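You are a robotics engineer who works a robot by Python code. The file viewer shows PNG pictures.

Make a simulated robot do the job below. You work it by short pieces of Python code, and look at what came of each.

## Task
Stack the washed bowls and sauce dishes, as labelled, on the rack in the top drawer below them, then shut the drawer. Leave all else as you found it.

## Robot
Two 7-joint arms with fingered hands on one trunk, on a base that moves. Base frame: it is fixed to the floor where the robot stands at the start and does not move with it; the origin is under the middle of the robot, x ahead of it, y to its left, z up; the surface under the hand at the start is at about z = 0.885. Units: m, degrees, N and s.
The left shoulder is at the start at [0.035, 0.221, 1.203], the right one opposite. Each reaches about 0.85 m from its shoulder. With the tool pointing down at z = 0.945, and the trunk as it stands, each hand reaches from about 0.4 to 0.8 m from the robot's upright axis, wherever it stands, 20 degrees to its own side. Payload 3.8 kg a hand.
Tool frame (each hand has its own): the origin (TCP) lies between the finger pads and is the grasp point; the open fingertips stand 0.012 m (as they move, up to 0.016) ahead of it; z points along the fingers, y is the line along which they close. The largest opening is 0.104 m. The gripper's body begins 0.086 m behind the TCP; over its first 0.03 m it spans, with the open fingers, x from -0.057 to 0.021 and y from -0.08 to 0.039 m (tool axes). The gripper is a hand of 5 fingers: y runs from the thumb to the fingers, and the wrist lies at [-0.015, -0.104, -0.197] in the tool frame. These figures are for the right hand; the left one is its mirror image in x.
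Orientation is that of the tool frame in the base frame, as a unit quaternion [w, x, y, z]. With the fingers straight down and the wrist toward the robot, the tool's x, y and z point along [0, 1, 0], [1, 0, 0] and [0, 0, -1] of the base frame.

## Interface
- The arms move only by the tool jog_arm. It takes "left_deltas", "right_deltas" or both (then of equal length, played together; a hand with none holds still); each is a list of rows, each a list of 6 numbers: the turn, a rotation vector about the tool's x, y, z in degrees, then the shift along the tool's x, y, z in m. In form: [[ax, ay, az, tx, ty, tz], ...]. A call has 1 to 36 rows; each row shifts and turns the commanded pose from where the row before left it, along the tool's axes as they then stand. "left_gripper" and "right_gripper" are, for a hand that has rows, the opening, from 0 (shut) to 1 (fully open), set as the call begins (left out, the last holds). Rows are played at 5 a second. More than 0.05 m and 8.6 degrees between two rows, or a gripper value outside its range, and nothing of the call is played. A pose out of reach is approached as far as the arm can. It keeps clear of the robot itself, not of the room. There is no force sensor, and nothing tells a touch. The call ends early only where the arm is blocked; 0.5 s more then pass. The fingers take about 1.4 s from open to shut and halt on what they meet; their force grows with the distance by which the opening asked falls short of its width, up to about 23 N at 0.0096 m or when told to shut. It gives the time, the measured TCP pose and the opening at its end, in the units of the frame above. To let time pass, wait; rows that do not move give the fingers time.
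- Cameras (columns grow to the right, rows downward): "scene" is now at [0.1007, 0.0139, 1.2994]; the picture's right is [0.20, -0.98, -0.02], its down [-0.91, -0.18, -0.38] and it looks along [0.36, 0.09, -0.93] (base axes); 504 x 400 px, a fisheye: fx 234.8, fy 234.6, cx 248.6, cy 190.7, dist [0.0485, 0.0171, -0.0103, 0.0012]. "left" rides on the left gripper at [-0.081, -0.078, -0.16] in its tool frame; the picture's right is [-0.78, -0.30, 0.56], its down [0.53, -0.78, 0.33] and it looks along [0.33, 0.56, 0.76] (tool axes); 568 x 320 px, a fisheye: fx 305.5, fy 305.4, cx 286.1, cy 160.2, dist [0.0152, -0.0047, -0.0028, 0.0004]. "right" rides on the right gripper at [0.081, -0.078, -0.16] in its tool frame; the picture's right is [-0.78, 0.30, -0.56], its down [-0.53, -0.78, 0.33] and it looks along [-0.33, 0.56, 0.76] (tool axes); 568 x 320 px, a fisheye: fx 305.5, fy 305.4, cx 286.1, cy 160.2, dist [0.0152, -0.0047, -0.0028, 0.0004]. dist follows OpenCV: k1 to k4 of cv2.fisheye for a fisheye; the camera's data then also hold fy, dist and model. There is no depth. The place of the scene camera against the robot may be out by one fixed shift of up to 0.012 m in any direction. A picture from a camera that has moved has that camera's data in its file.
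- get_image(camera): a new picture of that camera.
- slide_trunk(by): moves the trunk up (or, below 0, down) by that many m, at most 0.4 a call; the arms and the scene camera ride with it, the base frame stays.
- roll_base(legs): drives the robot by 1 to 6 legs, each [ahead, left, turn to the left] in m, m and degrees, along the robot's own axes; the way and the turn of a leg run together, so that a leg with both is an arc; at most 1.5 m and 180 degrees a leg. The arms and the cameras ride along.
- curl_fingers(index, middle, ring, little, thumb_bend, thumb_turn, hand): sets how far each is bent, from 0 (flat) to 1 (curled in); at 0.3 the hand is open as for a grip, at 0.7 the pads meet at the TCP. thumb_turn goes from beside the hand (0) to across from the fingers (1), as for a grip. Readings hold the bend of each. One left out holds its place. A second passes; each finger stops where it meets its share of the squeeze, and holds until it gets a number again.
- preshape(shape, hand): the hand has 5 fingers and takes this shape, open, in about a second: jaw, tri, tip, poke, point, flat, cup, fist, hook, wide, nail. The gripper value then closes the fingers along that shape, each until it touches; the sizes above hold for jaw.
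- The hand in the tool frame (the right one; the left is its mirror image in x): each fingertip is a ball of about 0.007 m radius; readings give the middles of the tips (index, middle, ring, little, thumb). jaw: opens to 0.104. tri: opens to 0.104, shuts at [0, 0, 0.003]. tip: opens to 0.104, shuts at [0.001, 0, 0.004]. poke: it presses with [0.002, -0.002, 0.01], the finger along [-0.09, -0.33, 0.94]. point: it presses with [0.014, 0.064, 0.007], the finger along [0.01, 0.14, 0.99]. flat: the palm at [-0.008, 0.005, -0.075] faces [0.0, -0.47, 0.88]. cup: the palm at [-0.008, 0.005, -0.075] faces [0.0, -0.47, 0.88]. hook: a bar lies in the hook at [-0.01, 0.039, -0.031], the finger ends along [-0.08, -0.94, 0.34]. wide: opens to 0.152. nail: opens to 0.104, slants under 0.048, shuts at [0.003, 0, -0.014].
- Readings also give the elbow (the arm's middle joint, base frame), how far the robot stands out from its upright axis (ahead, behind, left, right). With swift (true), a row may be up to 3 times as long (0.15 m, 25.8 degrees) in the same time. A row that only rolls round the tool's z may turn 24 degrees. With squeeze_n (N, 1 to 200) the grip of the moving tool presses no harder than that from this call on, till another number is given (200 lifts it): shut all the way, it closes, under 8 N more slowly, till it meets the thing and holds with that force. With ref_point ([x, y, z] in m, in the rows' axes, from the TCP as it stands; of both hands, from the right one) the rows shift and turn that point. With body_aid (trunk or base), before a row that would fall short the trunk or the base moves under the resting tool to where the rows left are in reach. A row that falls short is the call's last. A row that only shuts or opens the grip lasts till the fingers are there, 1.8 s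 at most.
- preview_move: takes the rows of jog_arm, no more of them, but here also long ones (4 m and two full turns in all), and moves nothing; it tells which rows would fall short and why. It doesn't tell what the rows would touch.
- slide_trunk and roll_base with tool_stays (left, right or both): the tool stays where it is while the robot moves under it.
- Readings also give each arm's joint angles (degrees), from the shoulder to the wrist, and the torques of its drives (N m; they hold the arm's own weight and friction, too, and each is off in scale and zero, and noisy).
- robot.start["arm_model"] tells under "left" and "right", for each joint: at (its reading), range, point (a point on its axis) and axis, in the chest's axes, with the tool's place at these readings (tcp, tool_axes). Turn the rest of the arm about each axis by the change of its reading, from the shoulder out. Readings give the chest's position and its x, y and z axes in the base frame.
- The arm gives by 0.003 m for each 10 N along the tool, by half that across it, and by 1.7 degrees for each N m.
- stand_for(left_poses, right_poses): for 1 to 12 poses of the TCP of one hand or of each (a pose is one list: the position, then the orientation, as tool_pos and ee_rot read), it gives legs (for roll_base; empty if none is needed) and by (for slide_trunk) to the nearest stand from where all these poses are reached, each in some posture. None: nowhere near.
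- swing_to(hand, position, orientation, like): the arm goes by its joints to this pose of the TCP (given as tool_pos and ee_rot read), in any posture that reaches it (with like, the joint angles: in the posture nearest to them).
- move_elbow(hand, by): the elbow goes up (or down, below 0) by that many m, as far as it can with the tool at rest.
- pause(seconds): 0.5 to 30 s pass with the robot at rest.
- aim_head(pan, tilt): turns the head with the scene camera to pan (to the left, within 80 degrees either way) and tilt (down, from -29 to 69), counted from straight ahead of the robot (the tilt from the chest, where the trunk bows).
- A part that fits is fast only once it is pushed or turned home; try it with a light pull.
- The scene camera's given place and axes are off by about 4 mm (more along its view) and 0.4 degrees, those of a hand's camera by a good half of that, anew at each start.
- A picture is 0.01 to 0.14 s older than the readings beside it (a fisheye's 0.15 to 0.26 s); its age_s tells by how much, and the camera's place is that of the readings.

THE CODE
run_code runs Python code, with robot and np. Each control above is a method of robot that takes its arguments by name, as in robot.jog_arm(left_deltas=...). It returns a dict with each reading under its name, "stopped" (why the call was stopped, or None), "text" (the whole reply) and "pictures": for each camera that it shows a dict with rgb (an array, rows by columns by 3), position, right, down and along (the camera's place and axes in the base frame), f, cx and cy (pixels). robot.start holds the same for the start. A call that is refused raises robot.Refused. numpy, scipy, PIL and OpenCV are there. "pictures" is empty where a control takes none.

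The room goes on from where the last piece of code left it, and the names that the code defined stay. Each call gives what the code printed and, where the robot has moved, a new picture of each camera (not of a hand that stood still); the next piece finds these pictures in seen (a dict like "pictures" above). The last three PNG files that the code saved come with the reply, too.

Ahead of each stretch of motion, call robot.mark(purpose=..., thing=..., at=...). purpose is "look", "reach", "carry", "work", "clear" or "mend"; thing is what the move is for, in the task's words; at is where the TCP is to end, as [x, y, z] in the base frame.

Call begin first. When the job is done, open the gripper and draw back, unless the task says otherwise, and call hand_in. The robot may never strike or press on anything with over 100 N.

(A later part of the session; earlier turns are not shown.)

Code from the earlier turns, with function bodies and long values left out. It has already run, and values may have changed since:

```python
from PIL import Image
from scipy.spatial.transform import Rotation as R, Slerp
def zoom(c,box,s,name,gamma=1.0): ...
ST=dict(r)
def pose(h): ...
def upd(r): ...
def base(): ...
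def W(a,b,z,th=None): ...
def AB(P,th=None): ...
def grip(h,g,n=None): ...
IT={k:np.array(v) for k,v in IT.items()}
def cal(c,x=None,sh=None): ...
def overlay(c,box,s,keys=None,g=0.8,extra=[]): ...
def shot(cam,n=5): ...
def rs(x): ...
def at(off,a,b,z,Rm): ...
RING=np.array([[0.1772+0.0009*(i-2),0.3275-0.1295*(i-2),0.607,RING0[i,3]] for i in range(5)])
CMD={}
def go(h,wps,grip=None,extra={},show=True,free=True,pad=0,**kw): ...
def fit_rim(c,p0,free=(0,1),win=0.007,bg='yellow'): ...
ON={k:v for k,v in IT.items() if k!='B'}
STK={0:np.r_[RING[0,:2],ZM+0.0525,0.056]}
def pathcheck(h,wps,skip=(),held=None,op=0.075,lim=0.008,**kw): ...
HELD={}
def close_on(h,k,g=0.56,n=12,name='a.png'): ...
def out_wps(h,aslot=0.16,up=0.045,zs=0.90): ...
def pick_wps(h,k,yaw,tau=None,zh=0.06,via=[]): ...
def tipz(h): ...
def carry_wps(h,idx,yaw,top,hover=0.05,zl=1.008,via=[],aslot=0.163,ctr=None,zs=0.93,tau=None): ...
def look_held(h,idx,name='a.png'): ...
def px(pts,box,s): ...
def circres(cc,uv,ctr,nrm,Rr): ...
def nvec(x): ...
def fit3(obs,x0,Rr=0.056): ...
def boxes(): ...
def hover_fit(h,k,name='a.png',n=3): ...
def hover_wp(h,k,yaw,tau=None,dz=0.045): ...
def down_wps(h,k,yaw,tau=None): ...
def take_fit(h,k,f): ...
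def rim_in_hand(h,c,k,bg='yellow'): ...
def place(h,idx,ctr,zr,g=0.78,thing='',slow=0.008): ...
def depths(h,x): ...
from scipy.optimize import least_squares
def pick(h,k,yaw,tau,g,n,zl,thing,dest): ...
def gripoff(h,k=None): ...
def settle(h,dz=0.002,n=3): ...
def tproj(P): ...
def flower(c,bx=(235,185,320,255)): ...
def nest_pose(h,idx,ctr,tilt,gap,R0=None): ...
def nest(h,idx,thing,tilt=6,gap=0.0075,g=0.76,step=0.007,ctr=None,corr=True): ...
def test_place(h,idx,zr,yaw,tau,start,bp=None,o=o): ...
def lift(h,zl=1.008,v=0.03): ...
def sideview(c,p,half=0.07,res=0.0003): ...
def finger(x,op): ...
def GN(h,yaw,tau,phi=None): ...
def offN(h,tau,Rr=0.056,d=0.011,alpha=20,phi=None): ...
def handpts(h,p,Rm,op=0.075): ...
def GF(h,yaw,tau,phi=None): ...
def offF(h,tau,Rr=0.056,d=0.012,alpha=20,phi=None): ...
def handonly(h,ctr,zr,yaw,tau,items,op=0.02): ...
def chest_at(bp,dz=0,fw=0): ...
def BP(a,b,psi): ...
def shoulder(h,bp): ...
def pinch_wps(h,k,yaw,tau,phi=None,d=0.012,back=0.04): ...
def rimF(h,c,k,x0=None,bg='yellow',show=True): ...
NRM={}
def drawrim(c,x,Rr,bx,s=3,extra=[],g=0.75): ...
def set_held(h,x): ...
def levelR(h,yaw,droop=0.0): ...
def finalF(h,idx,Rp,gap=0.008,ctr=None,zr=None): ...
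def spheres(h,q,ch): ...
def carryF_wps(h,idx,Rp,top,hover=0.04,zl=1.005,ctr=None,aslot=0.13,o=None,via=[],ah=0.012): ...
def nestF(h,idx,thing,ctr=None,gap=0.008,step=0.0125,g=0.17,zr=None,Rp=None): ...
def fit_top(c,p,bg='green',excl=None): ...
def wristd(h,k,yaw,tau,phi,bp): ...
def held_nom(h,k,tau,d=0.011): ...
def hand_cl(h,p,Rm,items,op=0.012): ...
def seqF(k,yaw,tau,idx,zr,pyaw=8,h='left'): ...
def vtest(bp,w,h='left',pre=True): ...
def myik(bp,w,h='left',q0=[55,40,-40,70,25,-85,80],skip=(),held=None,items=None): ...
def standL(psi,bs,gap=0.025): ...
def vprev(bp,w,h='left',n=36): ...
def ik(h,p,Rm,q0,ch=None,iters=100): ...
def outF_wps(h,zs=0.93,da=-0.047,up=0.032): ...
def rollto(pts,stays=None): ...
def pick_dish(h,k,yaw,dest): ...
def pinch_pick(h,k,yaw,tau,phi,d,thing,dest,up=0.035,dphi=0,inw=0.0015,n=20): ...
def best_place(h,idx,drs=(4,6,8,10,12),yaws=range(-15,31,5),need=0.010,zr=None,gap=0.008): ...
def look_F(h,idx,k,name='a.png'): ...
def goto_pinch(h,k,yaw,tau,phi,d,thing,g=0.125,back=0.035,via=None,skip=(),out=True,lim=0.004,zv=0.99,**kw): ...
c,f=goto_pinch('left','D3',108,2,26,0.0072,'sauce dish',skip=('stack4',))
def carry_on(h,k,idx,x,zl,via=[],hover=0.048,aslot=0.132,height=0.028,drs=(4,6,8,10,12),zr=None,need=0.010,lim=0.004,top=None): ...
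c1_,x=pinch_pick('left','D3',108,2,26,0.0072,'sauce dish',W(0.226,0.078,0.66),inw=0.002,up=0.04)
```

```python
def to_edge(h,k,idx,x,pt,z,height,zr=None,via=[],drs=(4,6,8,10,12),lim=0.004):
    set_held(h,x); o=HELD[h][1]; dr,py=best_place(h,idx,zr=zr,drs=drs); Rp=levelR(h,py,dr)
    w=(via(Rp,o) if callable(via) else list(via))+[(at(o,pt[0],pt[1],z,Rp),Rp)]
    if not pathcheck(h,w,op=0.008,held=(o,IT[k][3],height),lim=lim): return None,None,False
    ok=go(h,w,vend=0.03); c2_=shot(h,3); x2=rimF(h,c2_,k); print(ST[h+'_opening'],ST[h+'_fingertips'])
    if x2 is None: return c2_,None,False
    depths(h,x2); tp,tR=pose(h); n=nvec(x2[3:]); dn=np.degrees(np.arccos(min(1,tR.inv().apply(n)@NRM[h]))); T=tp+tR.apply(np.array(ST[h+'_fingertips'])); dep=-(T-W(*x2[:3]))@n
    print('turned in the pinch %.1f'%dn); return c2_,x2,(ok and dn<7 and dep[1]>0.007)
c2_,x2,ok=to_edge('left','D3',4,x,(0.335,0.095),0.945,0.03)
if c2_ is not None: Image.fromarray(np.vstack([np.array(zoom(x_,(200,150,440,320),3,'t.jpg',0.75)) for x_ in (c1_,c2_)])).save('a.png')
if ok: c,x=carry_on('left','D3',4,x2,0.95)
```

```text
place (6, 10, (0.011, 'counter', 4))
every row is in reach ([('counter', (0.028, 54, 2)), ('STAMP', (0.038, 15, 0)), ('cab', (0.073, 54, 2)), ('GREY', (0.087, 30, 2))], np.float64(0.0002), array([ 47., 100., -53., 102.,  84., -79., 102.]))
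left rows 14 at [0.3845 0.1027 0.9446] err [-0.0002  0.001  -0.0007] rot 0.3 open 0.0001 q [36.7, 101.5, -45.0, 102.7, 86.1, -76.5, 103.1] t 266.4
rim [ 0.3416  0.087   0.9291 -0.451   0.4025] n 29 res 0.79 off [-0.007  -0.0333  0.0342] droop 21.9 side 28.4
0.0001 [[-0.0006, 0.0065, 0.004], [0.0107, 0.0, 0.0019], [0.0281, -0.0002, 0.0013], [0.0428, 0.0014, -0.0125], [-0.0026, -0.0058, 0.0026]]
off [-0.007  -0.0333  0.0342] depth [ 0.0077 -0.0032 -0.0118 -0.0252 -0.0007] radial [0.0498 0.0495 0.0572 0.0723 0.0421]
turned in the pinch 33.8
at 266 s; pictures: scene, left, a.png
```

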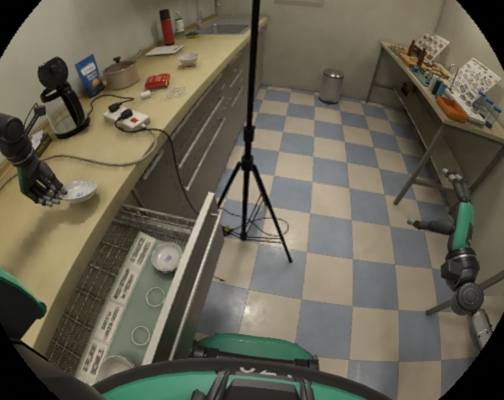

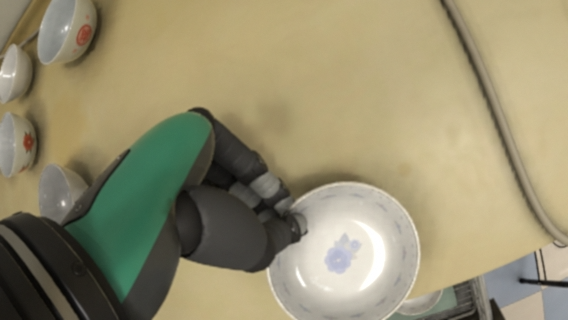

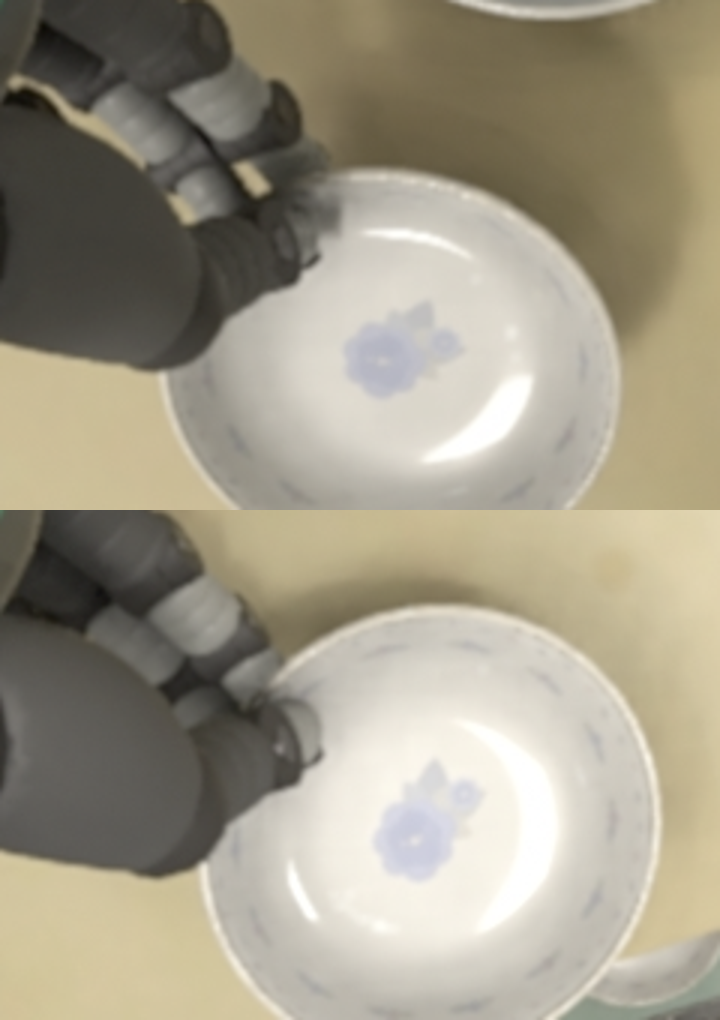

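```python
c=shot('left',6); s=shot('scene',8); zoom(c,(250,165,440,320),5,'a.png',0.8); zoom(s,(30,160,115,225),11,'b.png',0.8); print(ST['time'])
```

```text
266.4
at 266 s; pictures: a.png, b.png
```

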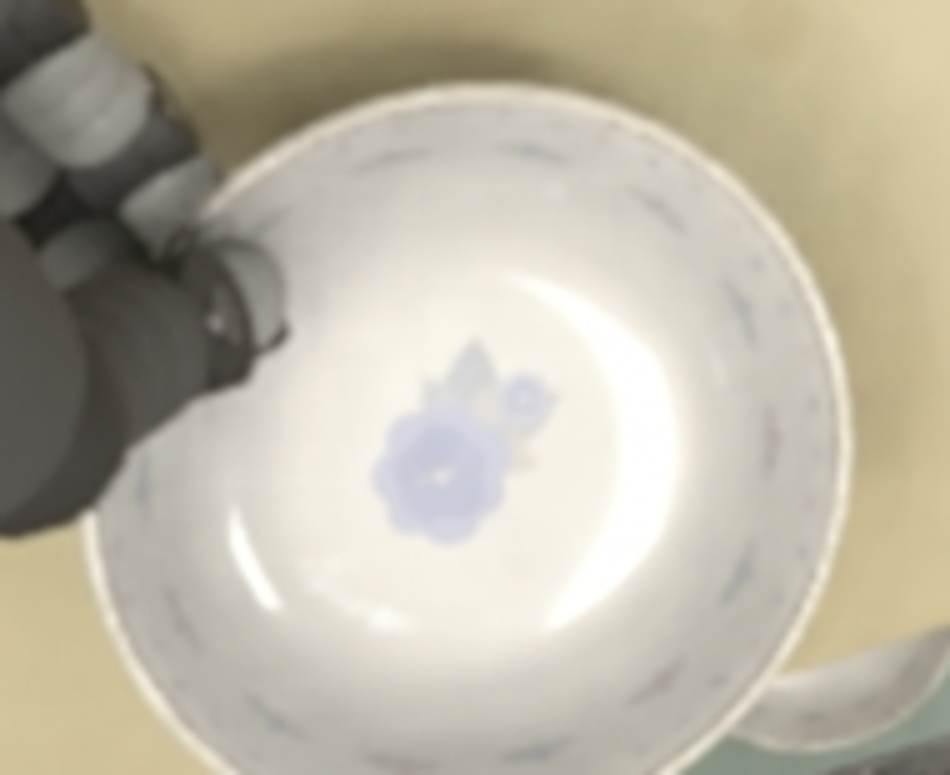

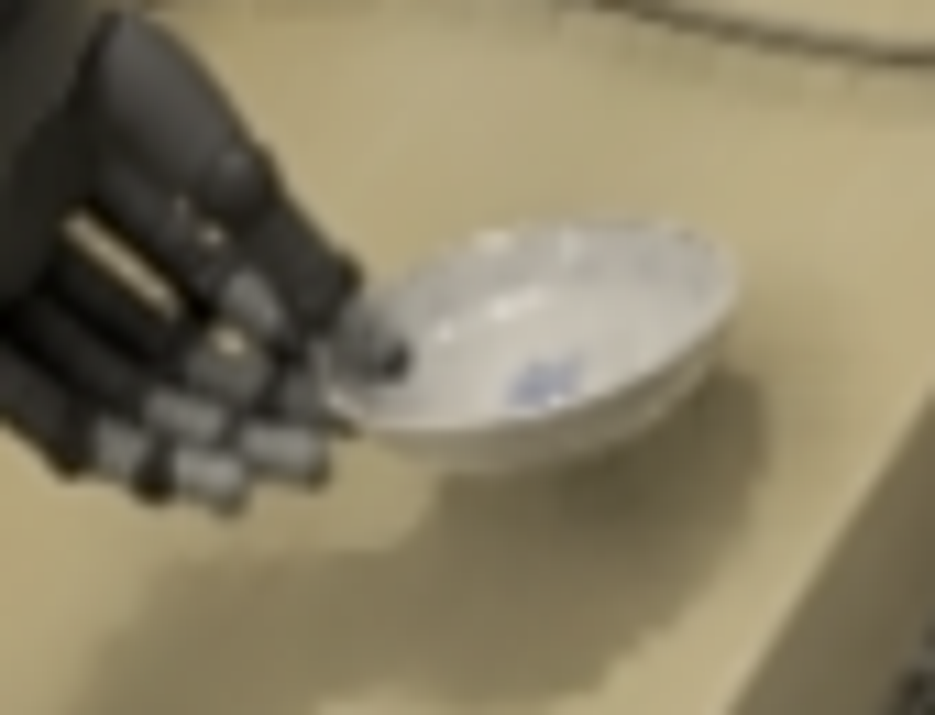

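```python
uvH=px([(235,178),(330,117),(470,82),(600,97),(710,160),(795,260),(845,380),(852,470),(830,570),(780,675),(720,740),(85,530),(105,620),(160,715),(215,770)],(250,165),5)
uvS=px([(325,385),(370,425),(450,432),(550,420),(650,380),(720,325),(742,272),(710,230),(630,213),(540,220),(460,245),(400,290)],(30,160),11)
s_=dict(cal(s)); s_['position']=s_['position']+W(0.006,-0.005,0)
for x0 in ([0.34,0.08,0.94,-0.1,-0.3],[0.34,0.08,0.93,-0.4,0.4]):
    xx=fit3([(c,uvH,1),(s_,uvS,1)],x0,0.0512); print(xx); depths('left',xx[0])
print(fit3([(c,uvH,1)],[0.34,0.08,0.94,-0.1,-0.3],0.0512))
```

```text
(array([ 0.3453,  0.0798,  0.9396, -0.0036, -0.3791]), np.float64(0.5), array([0.0001, 0.0002, 0.0002, 0.0075, 0.0077]))
off [-0.015  -0.0359  0.0239] depth [0.0102 0.0099 0.0161 0.0117 0.0024] radial [0.0479 0.0483 0.0582 0.0769 0.0388]
(array([ 0.3453,  0.0798,  0.9396, -0.0036, -0.3791]), np.float64(0.5), array([0.0001, 0.0002, 0.0002, 0.0075, 0.0077]))
off [-0.015  -0.0359  0.0239] depth [0.0102 0.0099 0.0161 0.0117 0.0024] radial [0.0479 0.0483 0.0582 0.0769 0.0388]
(array([ 0.3456,  0.0792,  0.9395,  0.0352, -0.4249]), np.float64(0.31), array([0.0001, 0.0003, 0.0004, 0.0127, 0.0163]))
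at 266 s; pictures: none, as the robot has not moved
```

```python
x=np.array([0.3454,0.0796,0.9396,0.01,-0.39]); set_held('left',x); o=HELD['left'][1]
dr,py=best_place('left',4,drs=(0,3,6,9),yaws=range(-15,46,5)); Rp=levelR('left',py,dr); p,zr=finalF('left',4,Rp); print(zr-STK[4][2]-0.0075)
w=[(at(o,0.338,0.078,0.935,Rp),Rp)]
robot.mark(purpose='mend',thing='sauce dish',at=[float(v) for v in p])
if pathcheck('left',w,op=0.008,held=(o,0.051,0.026),lim=0.004):
    go('left',w,w=6); ca=shot('left',4); x2=rimF('left',ca,'D3'); print(ST['left_fingertips'],ST['time']); depths('left',x2)
    Image.fromarray(np.vstack([np.array(zoom(x_,(200,150,440,320),3,'t.jpg',0.75)) for x_ in (c,ca)])).save('a.png')
```

```text
place (0, 25, (0.042, 'counter', 0))
0.01676703574586231
every row is in reach ([('counter', (0.023, 23, 6)), ('cab', (0.068, 23, 6)), ('GREY', (0.16, 36, 6)), ('railR', (0.199, 63, 6))], np.float64(0.0001), array([ 44., 116., -65., 126.,  66., -52., 155.]))
left rows 8 at [0.3612 0.1169 0.9311] err [-0.0013  0.0006  0.0001] rot 0.2 open 0.0001 q [38.5, 116.9, -61.2, 126.2, 66.1, -50.0, 156.1] t 268.4
rim [ 0.3252  0.0867  0.9302 -0.2146  0.12  ] n 56 res 0.06 off [-0.001  -0.0398  0.0249] droop 8.3 side 11.5
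[[-0.0025, 0.0048, 0.0035], [0.0115, 0.0034, 0.0043], [0.0267, -0.003, -0.0008], [0.0428, 0.0014, -0.0125], [0.002, -0.0068, 0.0016]] 268.4
off [-0.001  -0.0398  0.0249] depth [0.0084 0.0108 0.0058 0.002  0.001 ] radial [0.0488 0.0483 0.0524 0.0708 0.0405]
at 268 s; pictures: scene, left, a.png
```

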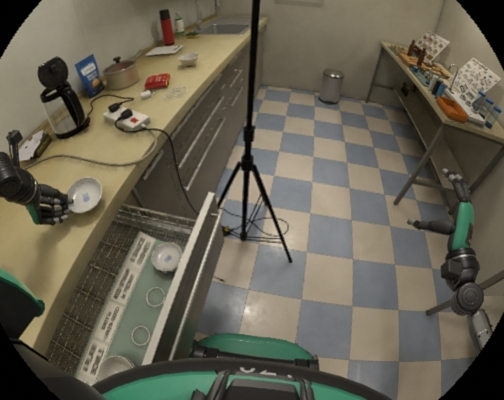

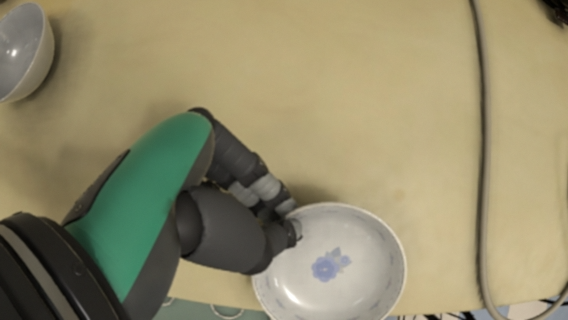

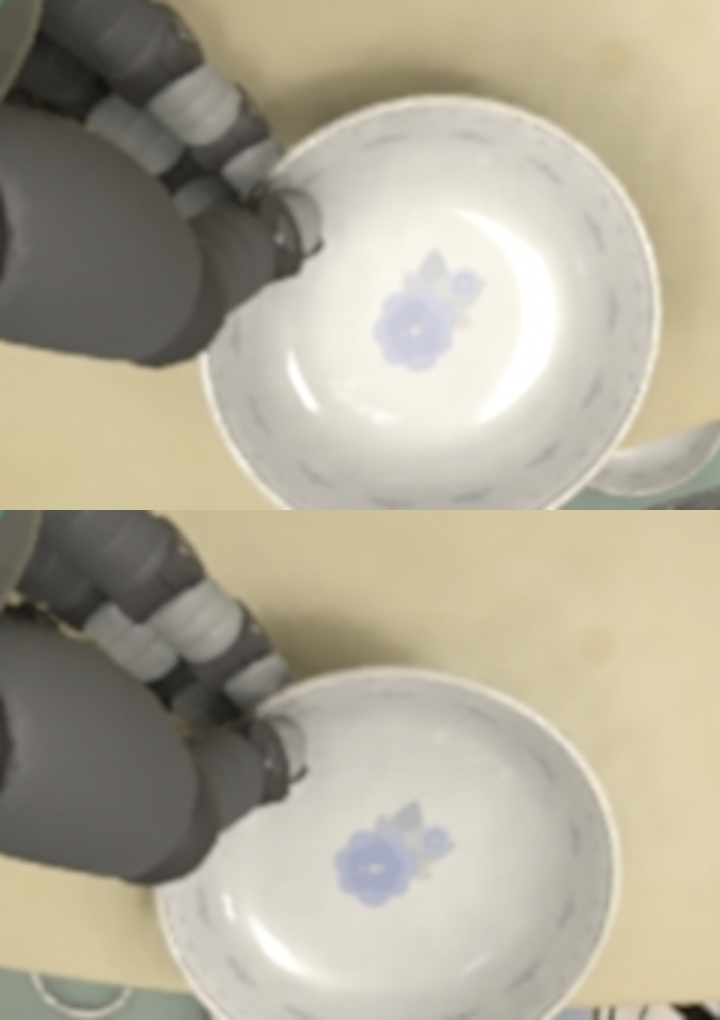

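```python
IT['D3']=np.array([0.36,0.087,0.9075,0.0512])
w1,o=pinch_wps('left','D3',15,6,28,0.0045)
w=[(w1[-1][0]+[0,0,0.022],w1[-1][1],0.025),(w1[-1][0],w1[-1][1],0.008)]
robot.mark(purpose='mend',thing='sauce dish',at=[float(v) for v in w[-1][0]])
go('left',w,w=6,vend=0.005,free=False); print(tipz('left'))
grip('left',0.1); HELD.pop('left'); NRM.pop('left')
c=shot('left',5); f,n_,e_=fit_rim(c,IT['D3']); f,n_,e_=fit_rim(c,f); print(f,n_,e_,fit_rim(c,f,free=(0,1,2)))
overlay(c,(170,130,500,320),3,keys=[],extra=[f],g=0.75).save('a.png'); tp,tR=pose('left'); P=AB(tp+tR.apply(np.array(ST['left_fingertips']))); print('radial',np.linalg.norm(P[:,:2]-f[:2],axis=1).round(4),'bearing',np.degrees(np.arctan2(P[:,1]-f[1],P[:,0]-f[0])).round(1))
```

```text
left rows 12 at [0.4074 0.0965 0.9073] err [-0.0012 -0.0008  0.0009] rot 0.2 open 0.0001 q [34.8, 100.6, -49.9, 98.6, 85.8, -66.6, 107.7] t 271.2
[0.9031 0.9018 0.9084 0.9135 0.9088]
left opening 0.0145 tips [[-0.0068, 0.0143, 0.0037], [0.0107, 0.016, 0.0027], [0.0263, 0.0156, 0.001], [0.0442, 0.0165, -0.0116], [0.0002, -0.0156, 0.0032]] t 272.7
[0.3639 0.0823 0.9075 0.0512] 28 0.27 (array([0.3644, 0.0823, 0.9092, 0.0512]), 29, 0.05)
radial [0.0572 0.0594 0.0643 0.0793 0.0305] bearing [10.1 27.2 41.1 51.8 19. ]
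at 273 s; pictures: scene, left, a.png
```

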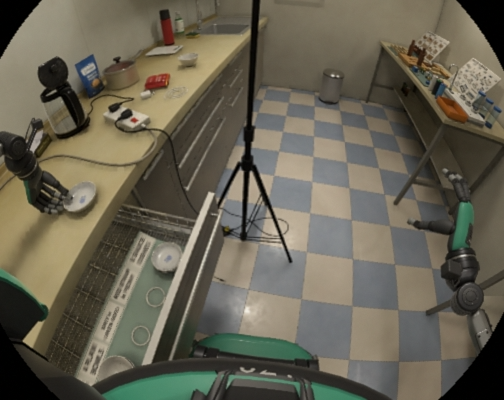

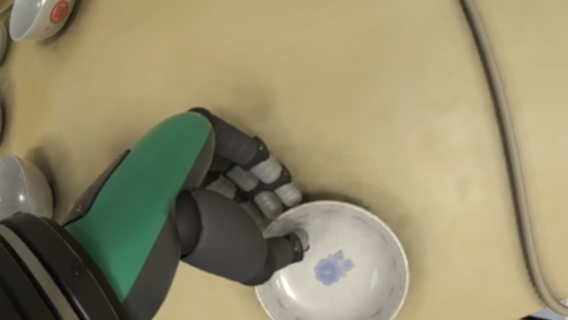

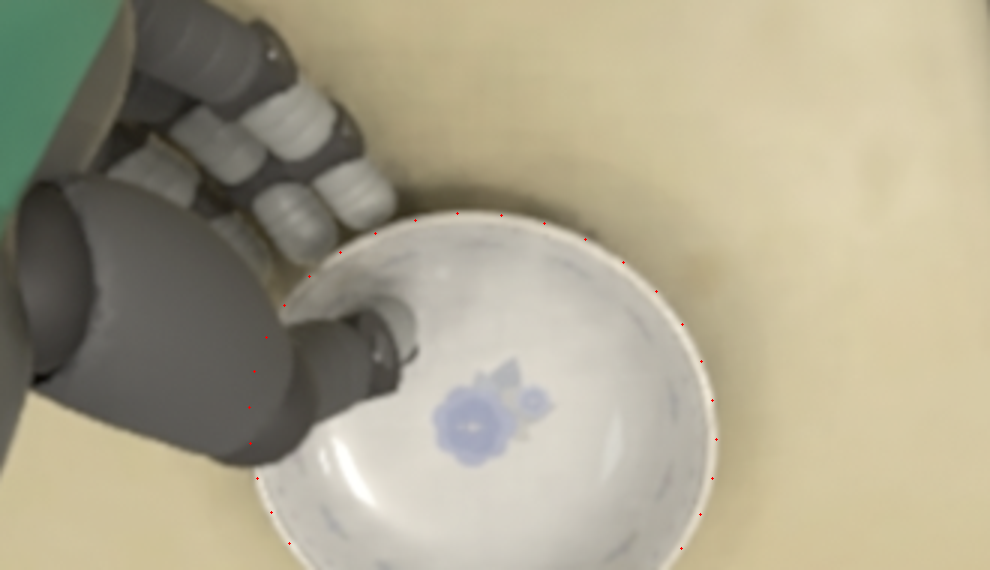

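```python
take_fit('left','D3',np.r_[0.3643,0.0823,f[2:]])
def pinch_pick(h,k,yaw,tau,phi,d,thing,dest,up=0.035,dphi=0,inw=0.0015,n=20,direct=False):
    w1,o=pinch_wps(h,k,yaw,tau,phi,d); Rm=w1[-1][1]; y_=Rm.apply([0,1,0]); y_[2]=0; y_/=np.linalg.norm(y_)
    w1=[(x[0]-inw*y_,)+tuple(x[1:]) for x in w1[2 if direct else 1:]]
    if not go(h,w1,free=False): return None,None
    print('tips z',tipz(h))
    upd(robot.jog_arm(**{h+'_deltas':[[0.]*6],h+'_gripper':0.0,'squeeze_n':n})); HELD[h]=(k,o); NRM[h]=Rm.inv().apply([0,0,1.])
    cb=shot(h,3); print('closed',ST[h+'_opening'],ST[h+'_fingertips'],ST[h+'_bend'],tipz(h)); x=rimF(h,cb,k)
    robot.mark(purpose='carry',thing=thing,at=[float(v) for v in dest])
    p0,R0=CMD[h]; R1=R.from_rotvec(np.cross([0,0,1],y_)*np.radians(dphi))*R0
    go(h,[(p0+[0,0,up],R1,0.014)],vstart=0.008,vend=0.018,free=False); ON.pop(k,None)
    c1_=shot(h,4); x=rimF(h,c1_,k); print(ST[h+'_opening'],ST[h+'_fingertips'],ST[h+'_bend'])
    if x is not None: depths(h,x)
    bx=(190,150,450,320) if h=='left' else (118,150,378,320)
    Image.fromarray(np.vstack([np.array(zoom(cb,bx,3,'t.jpg',0.75)),np.array(drawrim(c1_,x,IT[k][3],bx))])).save('a.png'); return c1_,x
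robot.mark(purpose='mend',thing='sauce dish',at=[float(v) for v in pinch_wps('left','D3',16,2,22,0.01)[0][-1][0]])
c1_,x=pinch_pick('left','D3',16,2,22,0.010,'sauce dish',W(0.226,0.078,0.66),inw=0.0015,up=0.036,dphi=5,direct=True)
```

```text
left rows 4 at [0.4102 0.0933 0.902 ] err [0.0002 0.0002 0.0012] rot 0.2 open 0.014 q [34.4, 95.1, -45.9, 97.6, 77.2, -75.8, 109.9] t 273.8
tips z [0.8934 0.8931 0.8943 0.905  0.9052]
closed 0.0002 [[-0.0055, 0.0067, 0.0034], [0.012, 0.0054, 0.004], [0.0283, 0.0023, 0.0007], [0.0429, 0.0045, -0.0113], [0.0008, -0.0057, 0.002]] [0.7, 0.7, 0.71, 0.71, 0.7, 1.0] [0.8969 0.8962 0.8999 0.9096 0.9027]
rim [0.3659 0.0821 0.9106 0.0212 0.0084] n 45 res 0.03 off [ 0.0016 -0.0448  0.0094] droop -1.3 side 0.1
left rows 3 at [0.4077 0.0924 0.938 ] err [-0.0023 -0.0007  0.0012] rot 0.1 open 0.0002 q [36.6, 97.7, -44.0, 95.9, 85.1, -78.0, 104.5] t 276.0
rim [ 0.3689  0.0766  0.935  -0.1515 -0.207 ] n 63 res 0.05 off [-0.0038 -0.0358  0.0218] droop 11.7 side -9.1
0.0002 [[-0.003, 0.0059, 0.0031], [0.011, 0.0045, 0.0026], [0.0267, -0.0018, -0.0013], [0.0431, 0.0032, -0.0125], [0.0008, -0.0057, 0.002]] [0.7, 0.71, 0.72, 0.71, 0.7, 1.0]
off [-0.0038 -0.0358  0.0218] depth [0.0117 0.013  0.0091 0.0066 0.0044] radial [0.0442 0.0452 0.0504 0.0697 0.0361]
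at 276 s; pictures: scene, left, a.png
```

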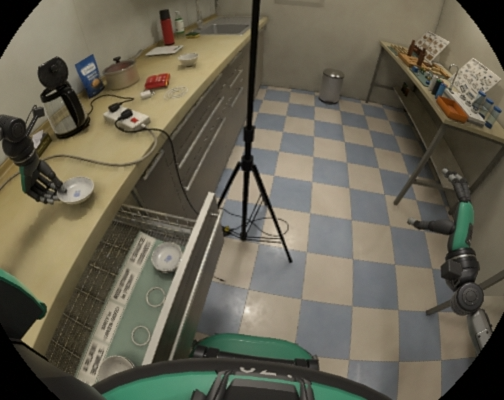

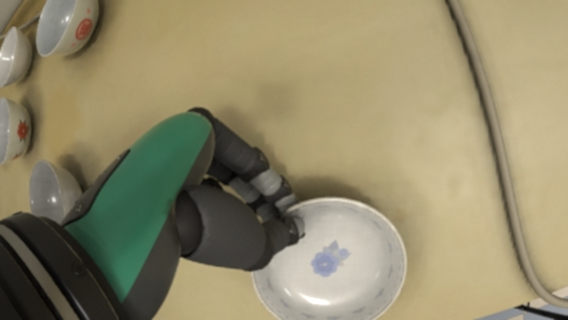

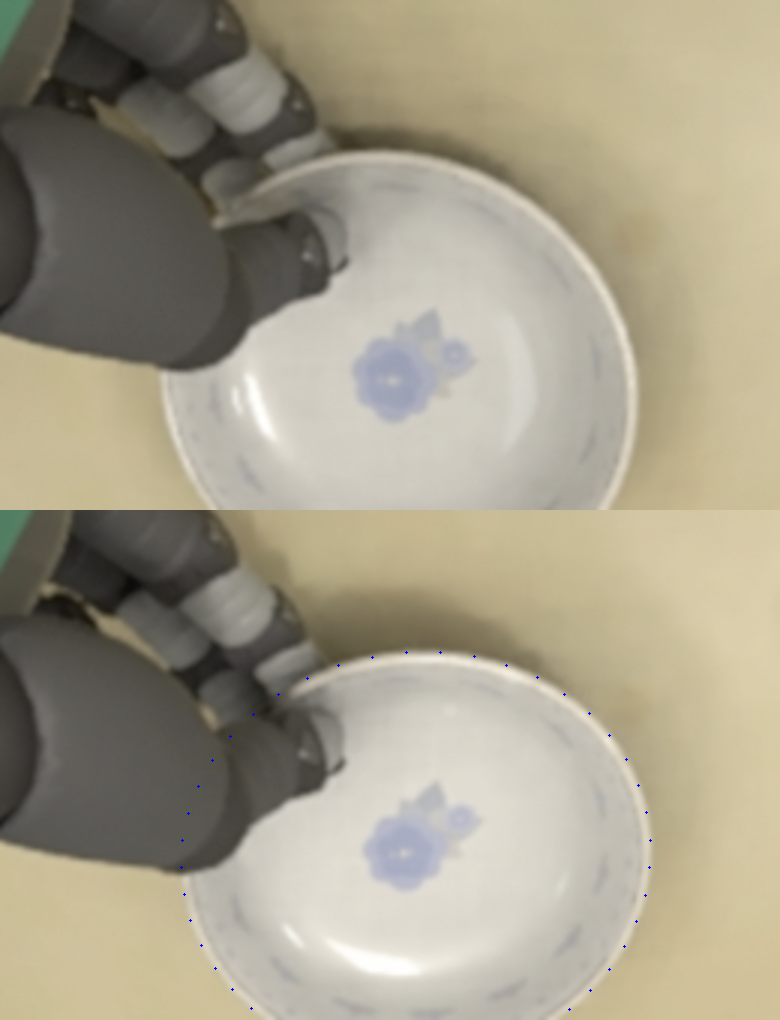

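```python
set_held('left',x); o=HELD['left'][1]
Rp=GF('left',14,7,28); print(AB(Rp.apply(NRM['left'])).round(3)); p,zr=finalF('left',4,Rp); print(hand_cl('left',p,Rp,{},0.02)[:2],zr)
w=carryF_wps('left',4,Rp,STK[4][2],hover=0.052,zl=0.948,aslot=0.137,ctr=STK[4][:2])
if pathcheck('left',w,skip=('stack4',),held=(o,0.051,0.034),op=0.008,lim=0.006):
    go('left',w); c,x=look_F('left',4,'D3'); print(ST['left_fingertips'])
    if x is not None: depths('left',x)
    s=shot('scene',5); s_=dict(cal(s)); s_['position']=s_['position']+W(0.006,-0.005,0); drawrim(s_,x,0.051,(110,200,230,300),8,extra=[STK[4],RING[3]],g=0.7).save('b.png')
```

```text
[-0.153 -0.131  0.98 ]
[(0.014, 'counter', 0), (0.029, 'cab', 29)] 0.6572116516174116
every row is in reach ([('frontrail', (0.015, 48, 10)), ('counter', (0.016, 54, 0)), ('panel', (0.032, 48, 8)), ('cab', (0.041, 37, 12))], np.float64(0.0002), array([ 19.,  68., -52., 105.,  45., -66., 143.]))
left rows 13 at [0.2052 0.0892 0.6991] err [ 0.     -0.0011 -0.0003] rot 0.2 open 0.0002 q [22.8, 69.0, -56.7, 104.7, 46.1, -65.1, 144.2] t 279.3
rim [ 0.1631  0.0765  0.6982 -0.1917 -0.1108] n 57 res 0.09 off [ 0.0003 -0.0384  0.0216] droop 12.3 side -3.5
model [ 0.1665  0.073   0.6972 -0.1539 -0.1293]
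[[-0.003, 0.0059, 0.0031], [0.0119, 0.0047, 0.0033], [0.0271, -0.0015, -0.0008], [0.0431, 0.0032, -0.0125], [0.0013, -0.0058, 0.0012]]
off [ 0.0003 -0.0384  0.0216] depth [0.0143 0.0159 0.0112 0.008  0.0059] radial [0.0459 0.0455 0.0495 0.0682 0.038 ]
at 279 s; pictures: scene, left, a.png, b.png
```

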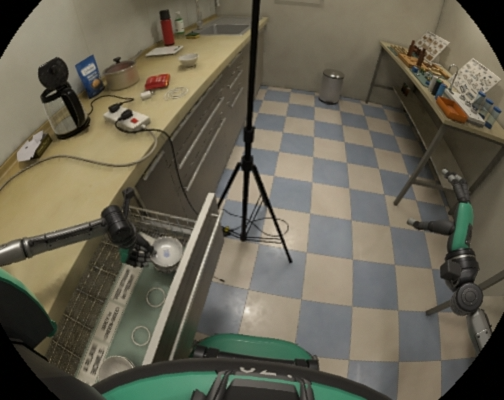

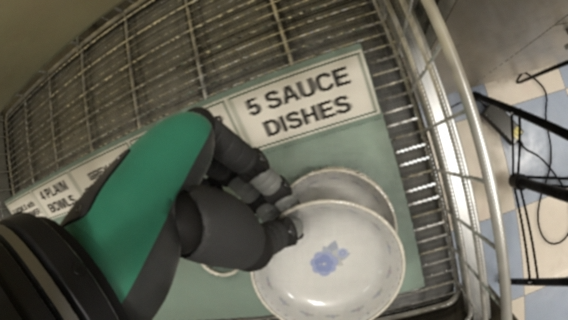

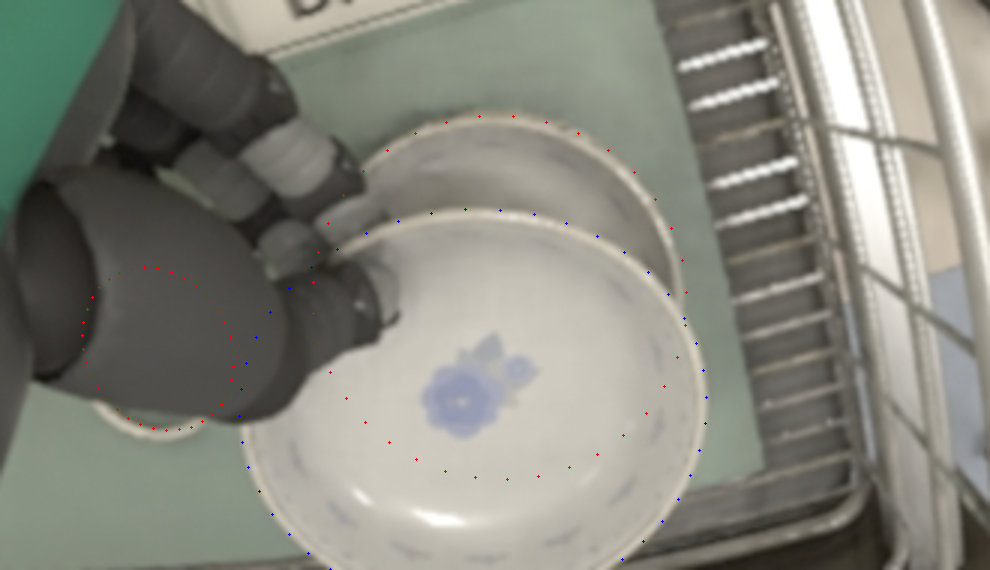

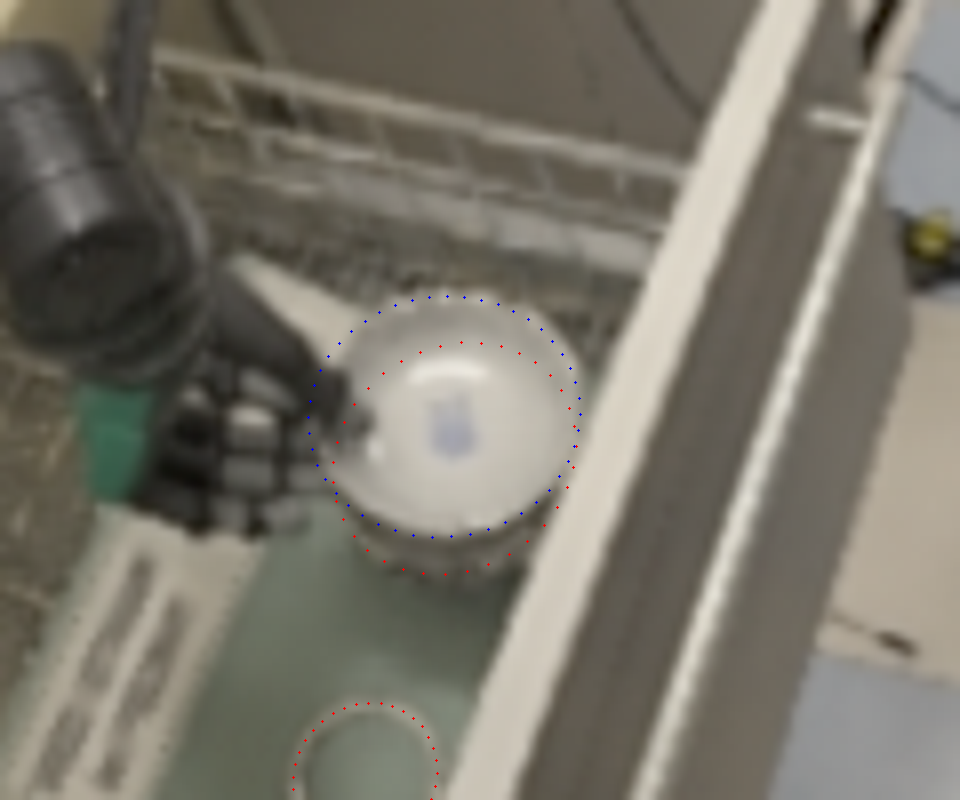

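```python
HELD['left']=('D3',np.array([-0.0003,-0.038,0.0225])); NRM['left']=pose('left')[1].inv().apply(nvec(x[3:]))
if nestF('left',4,'sauce dish',ctr=(0.177,0.074),step=0.0075,g=0.15):
    STK[4][0]=0.1785; c=shot('left',6); xt=fit_top(c,STK[4])
SB2=standL(-85,0.56)
for k,yaw,tau,phi,d,idx,zr in (('D5',60,2,22,0.01,4,0.665),('D5',90,2,22,0.01,4,0.665)):
    w1,o_=pinch_wps('left',k,yaw,tau,phi,d); Rp=GF('left',12,4,28)
    ww=w1+[(w1[-1][0]+[0,0,0.05],w1[-1][1]),(at(o_,0.36,0.35,0.97,Rp),Rp)]+carryF_wps('left',idx,Rp,zr-0.01,hover=0.05,zl=0.96,o=o_)+[(at(o_,*RING[idx][:2],zr,Rp),Rp)]
    for nm,bp in (('SC',tuple(base())),('SB2',SB2),('SB2+',standL(-85,0.60))): print(k,yaw,nm,vprev(bp,ww))
```

```text
rim z 0.6580, above seat 0.0050
every row is in reach ([('counter', (0.012, 0, 4)), ('cab', (0.027, 37, 3)), ('label', (0.034, 15, 4)), ('GREY', (0.099, 12, 4))], np.float64(0.0001), array([ 18.,  64., -52.,  96.,  43., -62., 140.]))
left rows 5 at [0.2187 0.0879 0.6611] err [-0.0003 -0.0003  0.0012] rot 0.3 open 0.0002 q [23.7, 65.3, -59.9, 96.4, 45.0, -60.1, 141.8] t 280.6
dtorque [-1.1 -1.7 -1.2 -0.2  0.2  0.  -0.1] tips z [0.6547 0.6543 0.6598 0.6659 0.6626]
left opening 0.0233 tips [[-0.0064, 0.0183, 0.0044], [0.0109, 0.0176, 0.0043], [0.0276, 0.019, -0.0003], [0.042, 0.0209, -0.012], [-0.0001, -0.0189, 0.0035]] t 283.0
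top [0.1869 0.0793 0.6674 0.1087 0.1834] 48 res 0.06 tilt 12.3
D5 60 SC every row is in reach [lead 6 of 19]
D5 60 SB2 every row is in reach [lead 6 of 19]
D5 60 SB2+ left hand would fall short: row 17, 18, 19 (row 17: joint 1, 2 at its end (1 is at the shoulder); short by 0.128 m and 0.0 degrees; another posture of the arm reaches the last pose; with body_aid the  [lead 6 of 19]
D5 90 SC every row is in reach [lead 6 of 19]
D5 90 SB2 left hand would fall short: row 17, 18, 19 (row 17: joint 1, 2 at its end (1 is at the shoulder); short by 0.083 m and 0.0 degrees; another posture of the arm reaches the last pose; with body_aid the  [lead 6 of 19]
D5 90 SB2+ left hand would fall short: row 17, 18, 19 (row 17: joint 1, 2 at its end (1 is at the shoulder); short by 0.128 m and 0.0 degrees; another posture of the arm reaches the last pose; with body_aid the  [lead 6 of 19]
at 284 s; pictures: scene, left, a.png
```

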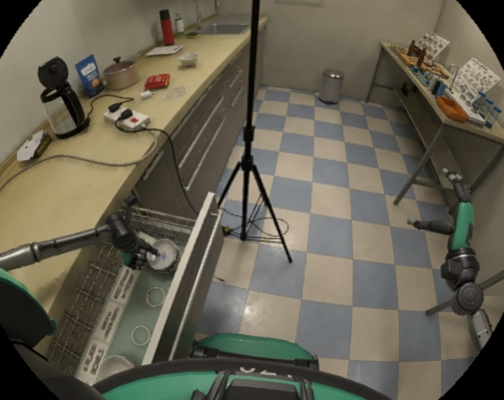

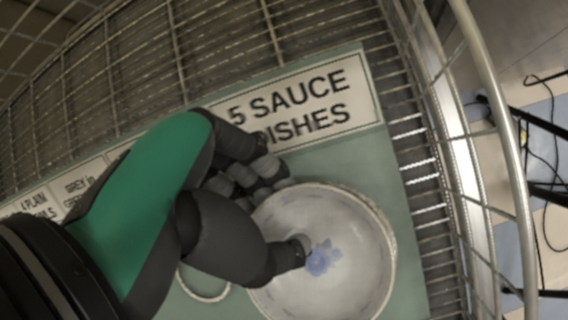

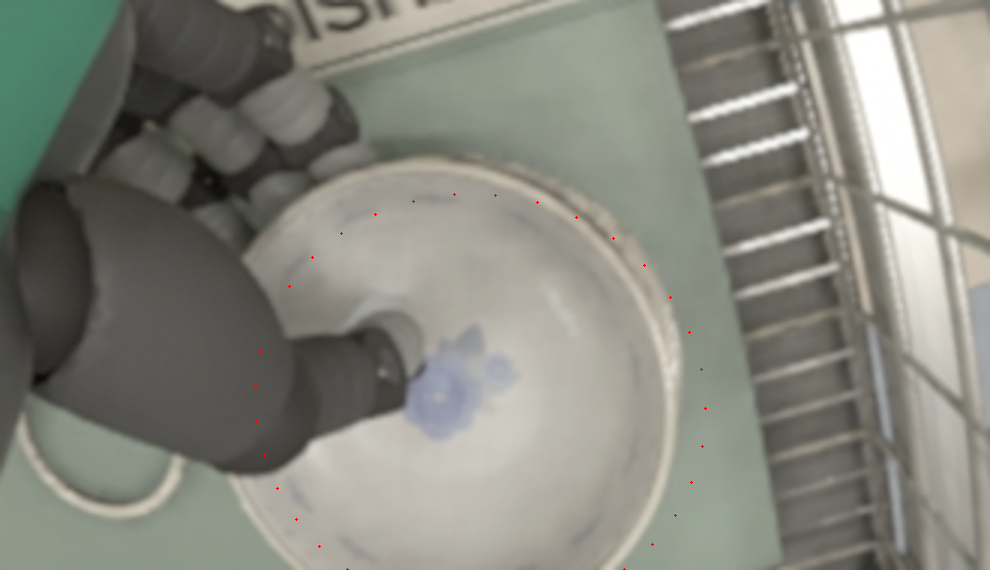

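```python
c=shot('left',8); s=shot('scene',10); zoom(c,(235,170,410,320),6,'a.png',0.8); zoom(s,(120,228,195,285),14,'b.png',0.7); print(tipz('left'),ST['time'])
```

```text
[0.6497 0.6483 0.6499 0.6577 0.6673] 283.0
at 284 s; pictures: a.png, b.png
```

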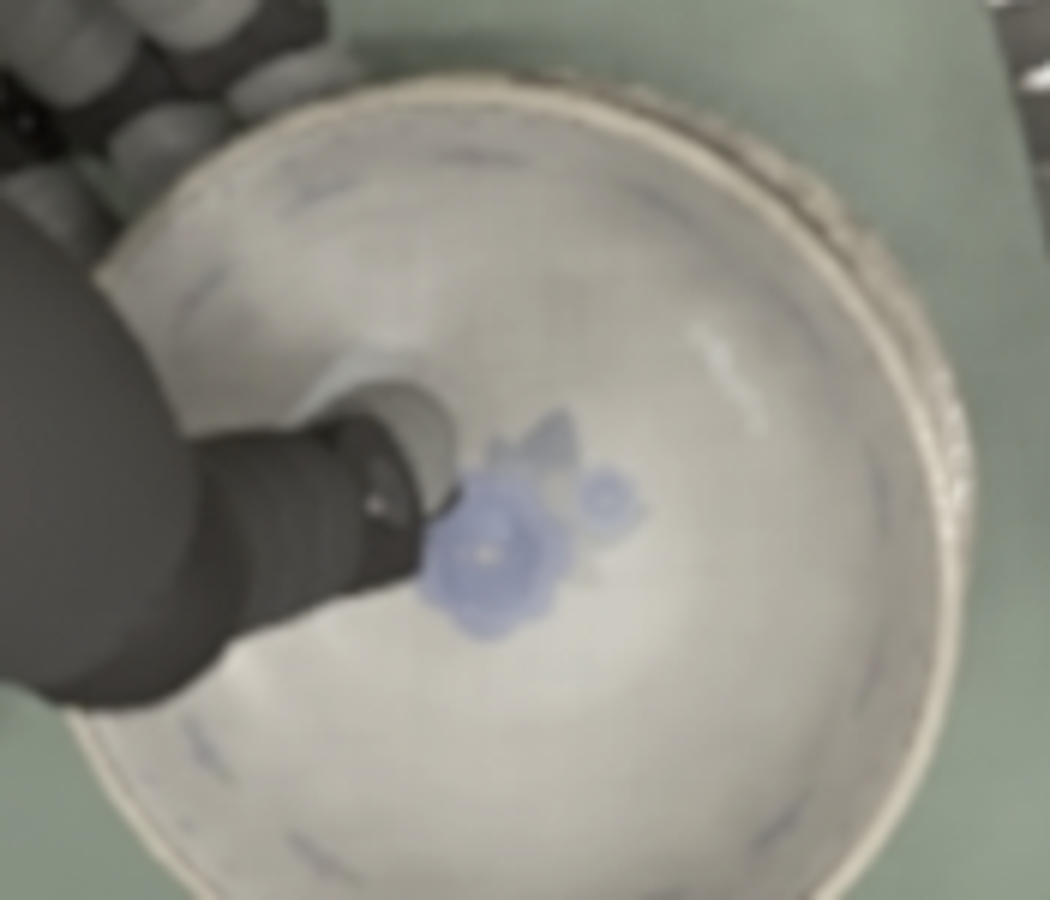

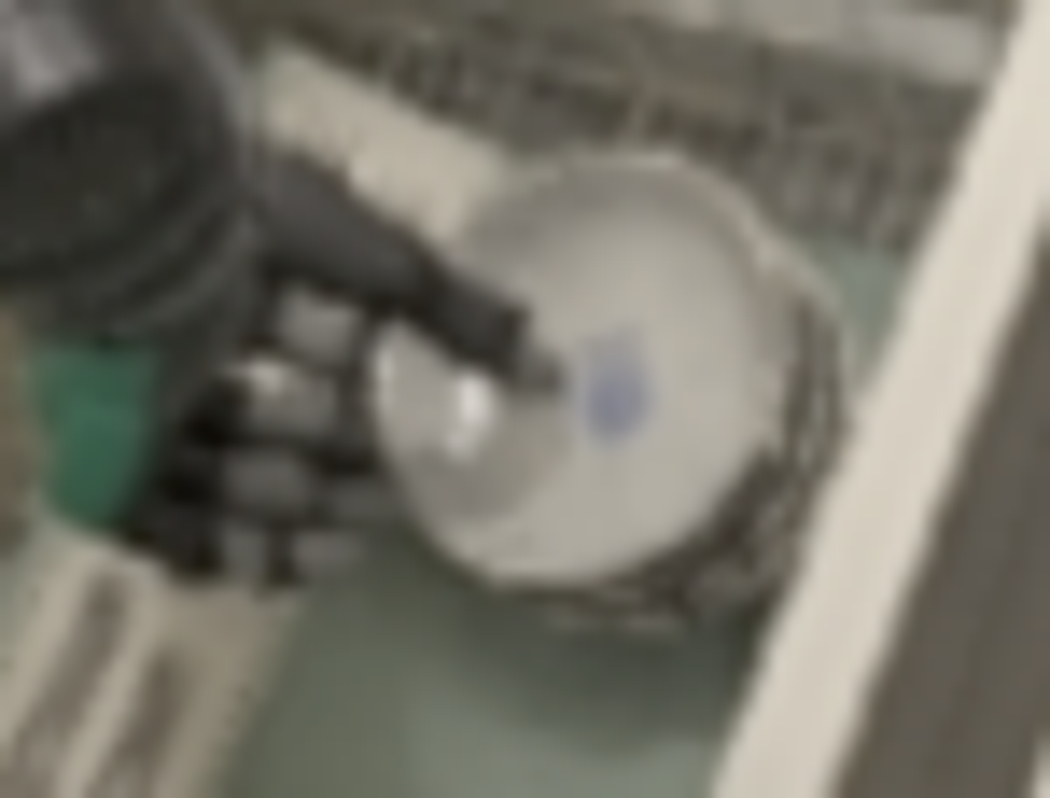

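```python
uvH=px([(100,265),(200,165),(330,95),(470,76),(600,98),(720,160),(830,255),(905,370),(950,500),(960,620),(935,750),(870,855),(68,715),(120,815),(185,885)],(235,170),6)
uvS=px([(372,370),(385,455),(430,535),(500,585),(600,585),(690,540),(760,465),(795,370),(785,280),(730,190),(650,152),(550,168),(470,225)],(120,228),14)
s_=dict(cal(s)); s_['position']=s_['position']+W(0.006,-0.005,0)
for x0 in ([0.187,0.08,0.66,-0.2,-0.1],[0.187,0.08,0.66,0.1,0.18]):
    xx=fit3([(c,uvH,1),(s_,uvS,1)],x0,0.0512); print(xx); depths('left',xx[0]); print(fit3([(c,uvH,1)],x0,0.0512))
uvL=px([(570,68),(670,92),(780,160),(870,245),(935,350),(972,460)],(235,170),6)
print(least_squares(lambda x:circres(cal(c),uvL,W(x[0],x[1],0.638),nvec([0,0]),0.0512),[0.18,0.074],x_scale=0.002).x)
```

```text
(array([0.1874, 0.08  , 0.6696, 0.1159, 0.1232]), np.float64(0.46), array([0.0001, 0.0001, 0.0004, 0.0097, 0.0088]))
off [ 0.0007 -0.032   0.0079] depth [0.0136 0.0137 0.0102 0.0002 0.0003] radial [0.0491 0.0489 0.0574 0.07   0.0139]
(array([0.1878, 0.0801, 0.6706, 0.1376, 0.147 ]), np.float64(0.32), array([0.0002, 0.0001, 0.0005, 0.0104, 0.0109]))
(array([0.1874, 0.08  , 0.6696, 0.1159, 0.1232]), np.float64(0.46), array([0.0001, 0.0001, 0.0004, 0.0097, 0.0088]))
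off [ 0.0007 -0.032   0.0079] depth [0.0136 0.0137 0.0102 0.0002 0.0003] radial [0.0491 0.0489 0.0574 0.07   0.0139]
(array([0.1878, 0.0801, 0.6706, 0.1376, 0.147 ]), np.float64(0.32), array([0.0002, 0.0001, 0.0005, 0.0104, 0.0109]))
[0.18509796 0.07778982]
at 284 s; pictures: none, as the robot has not moved
```

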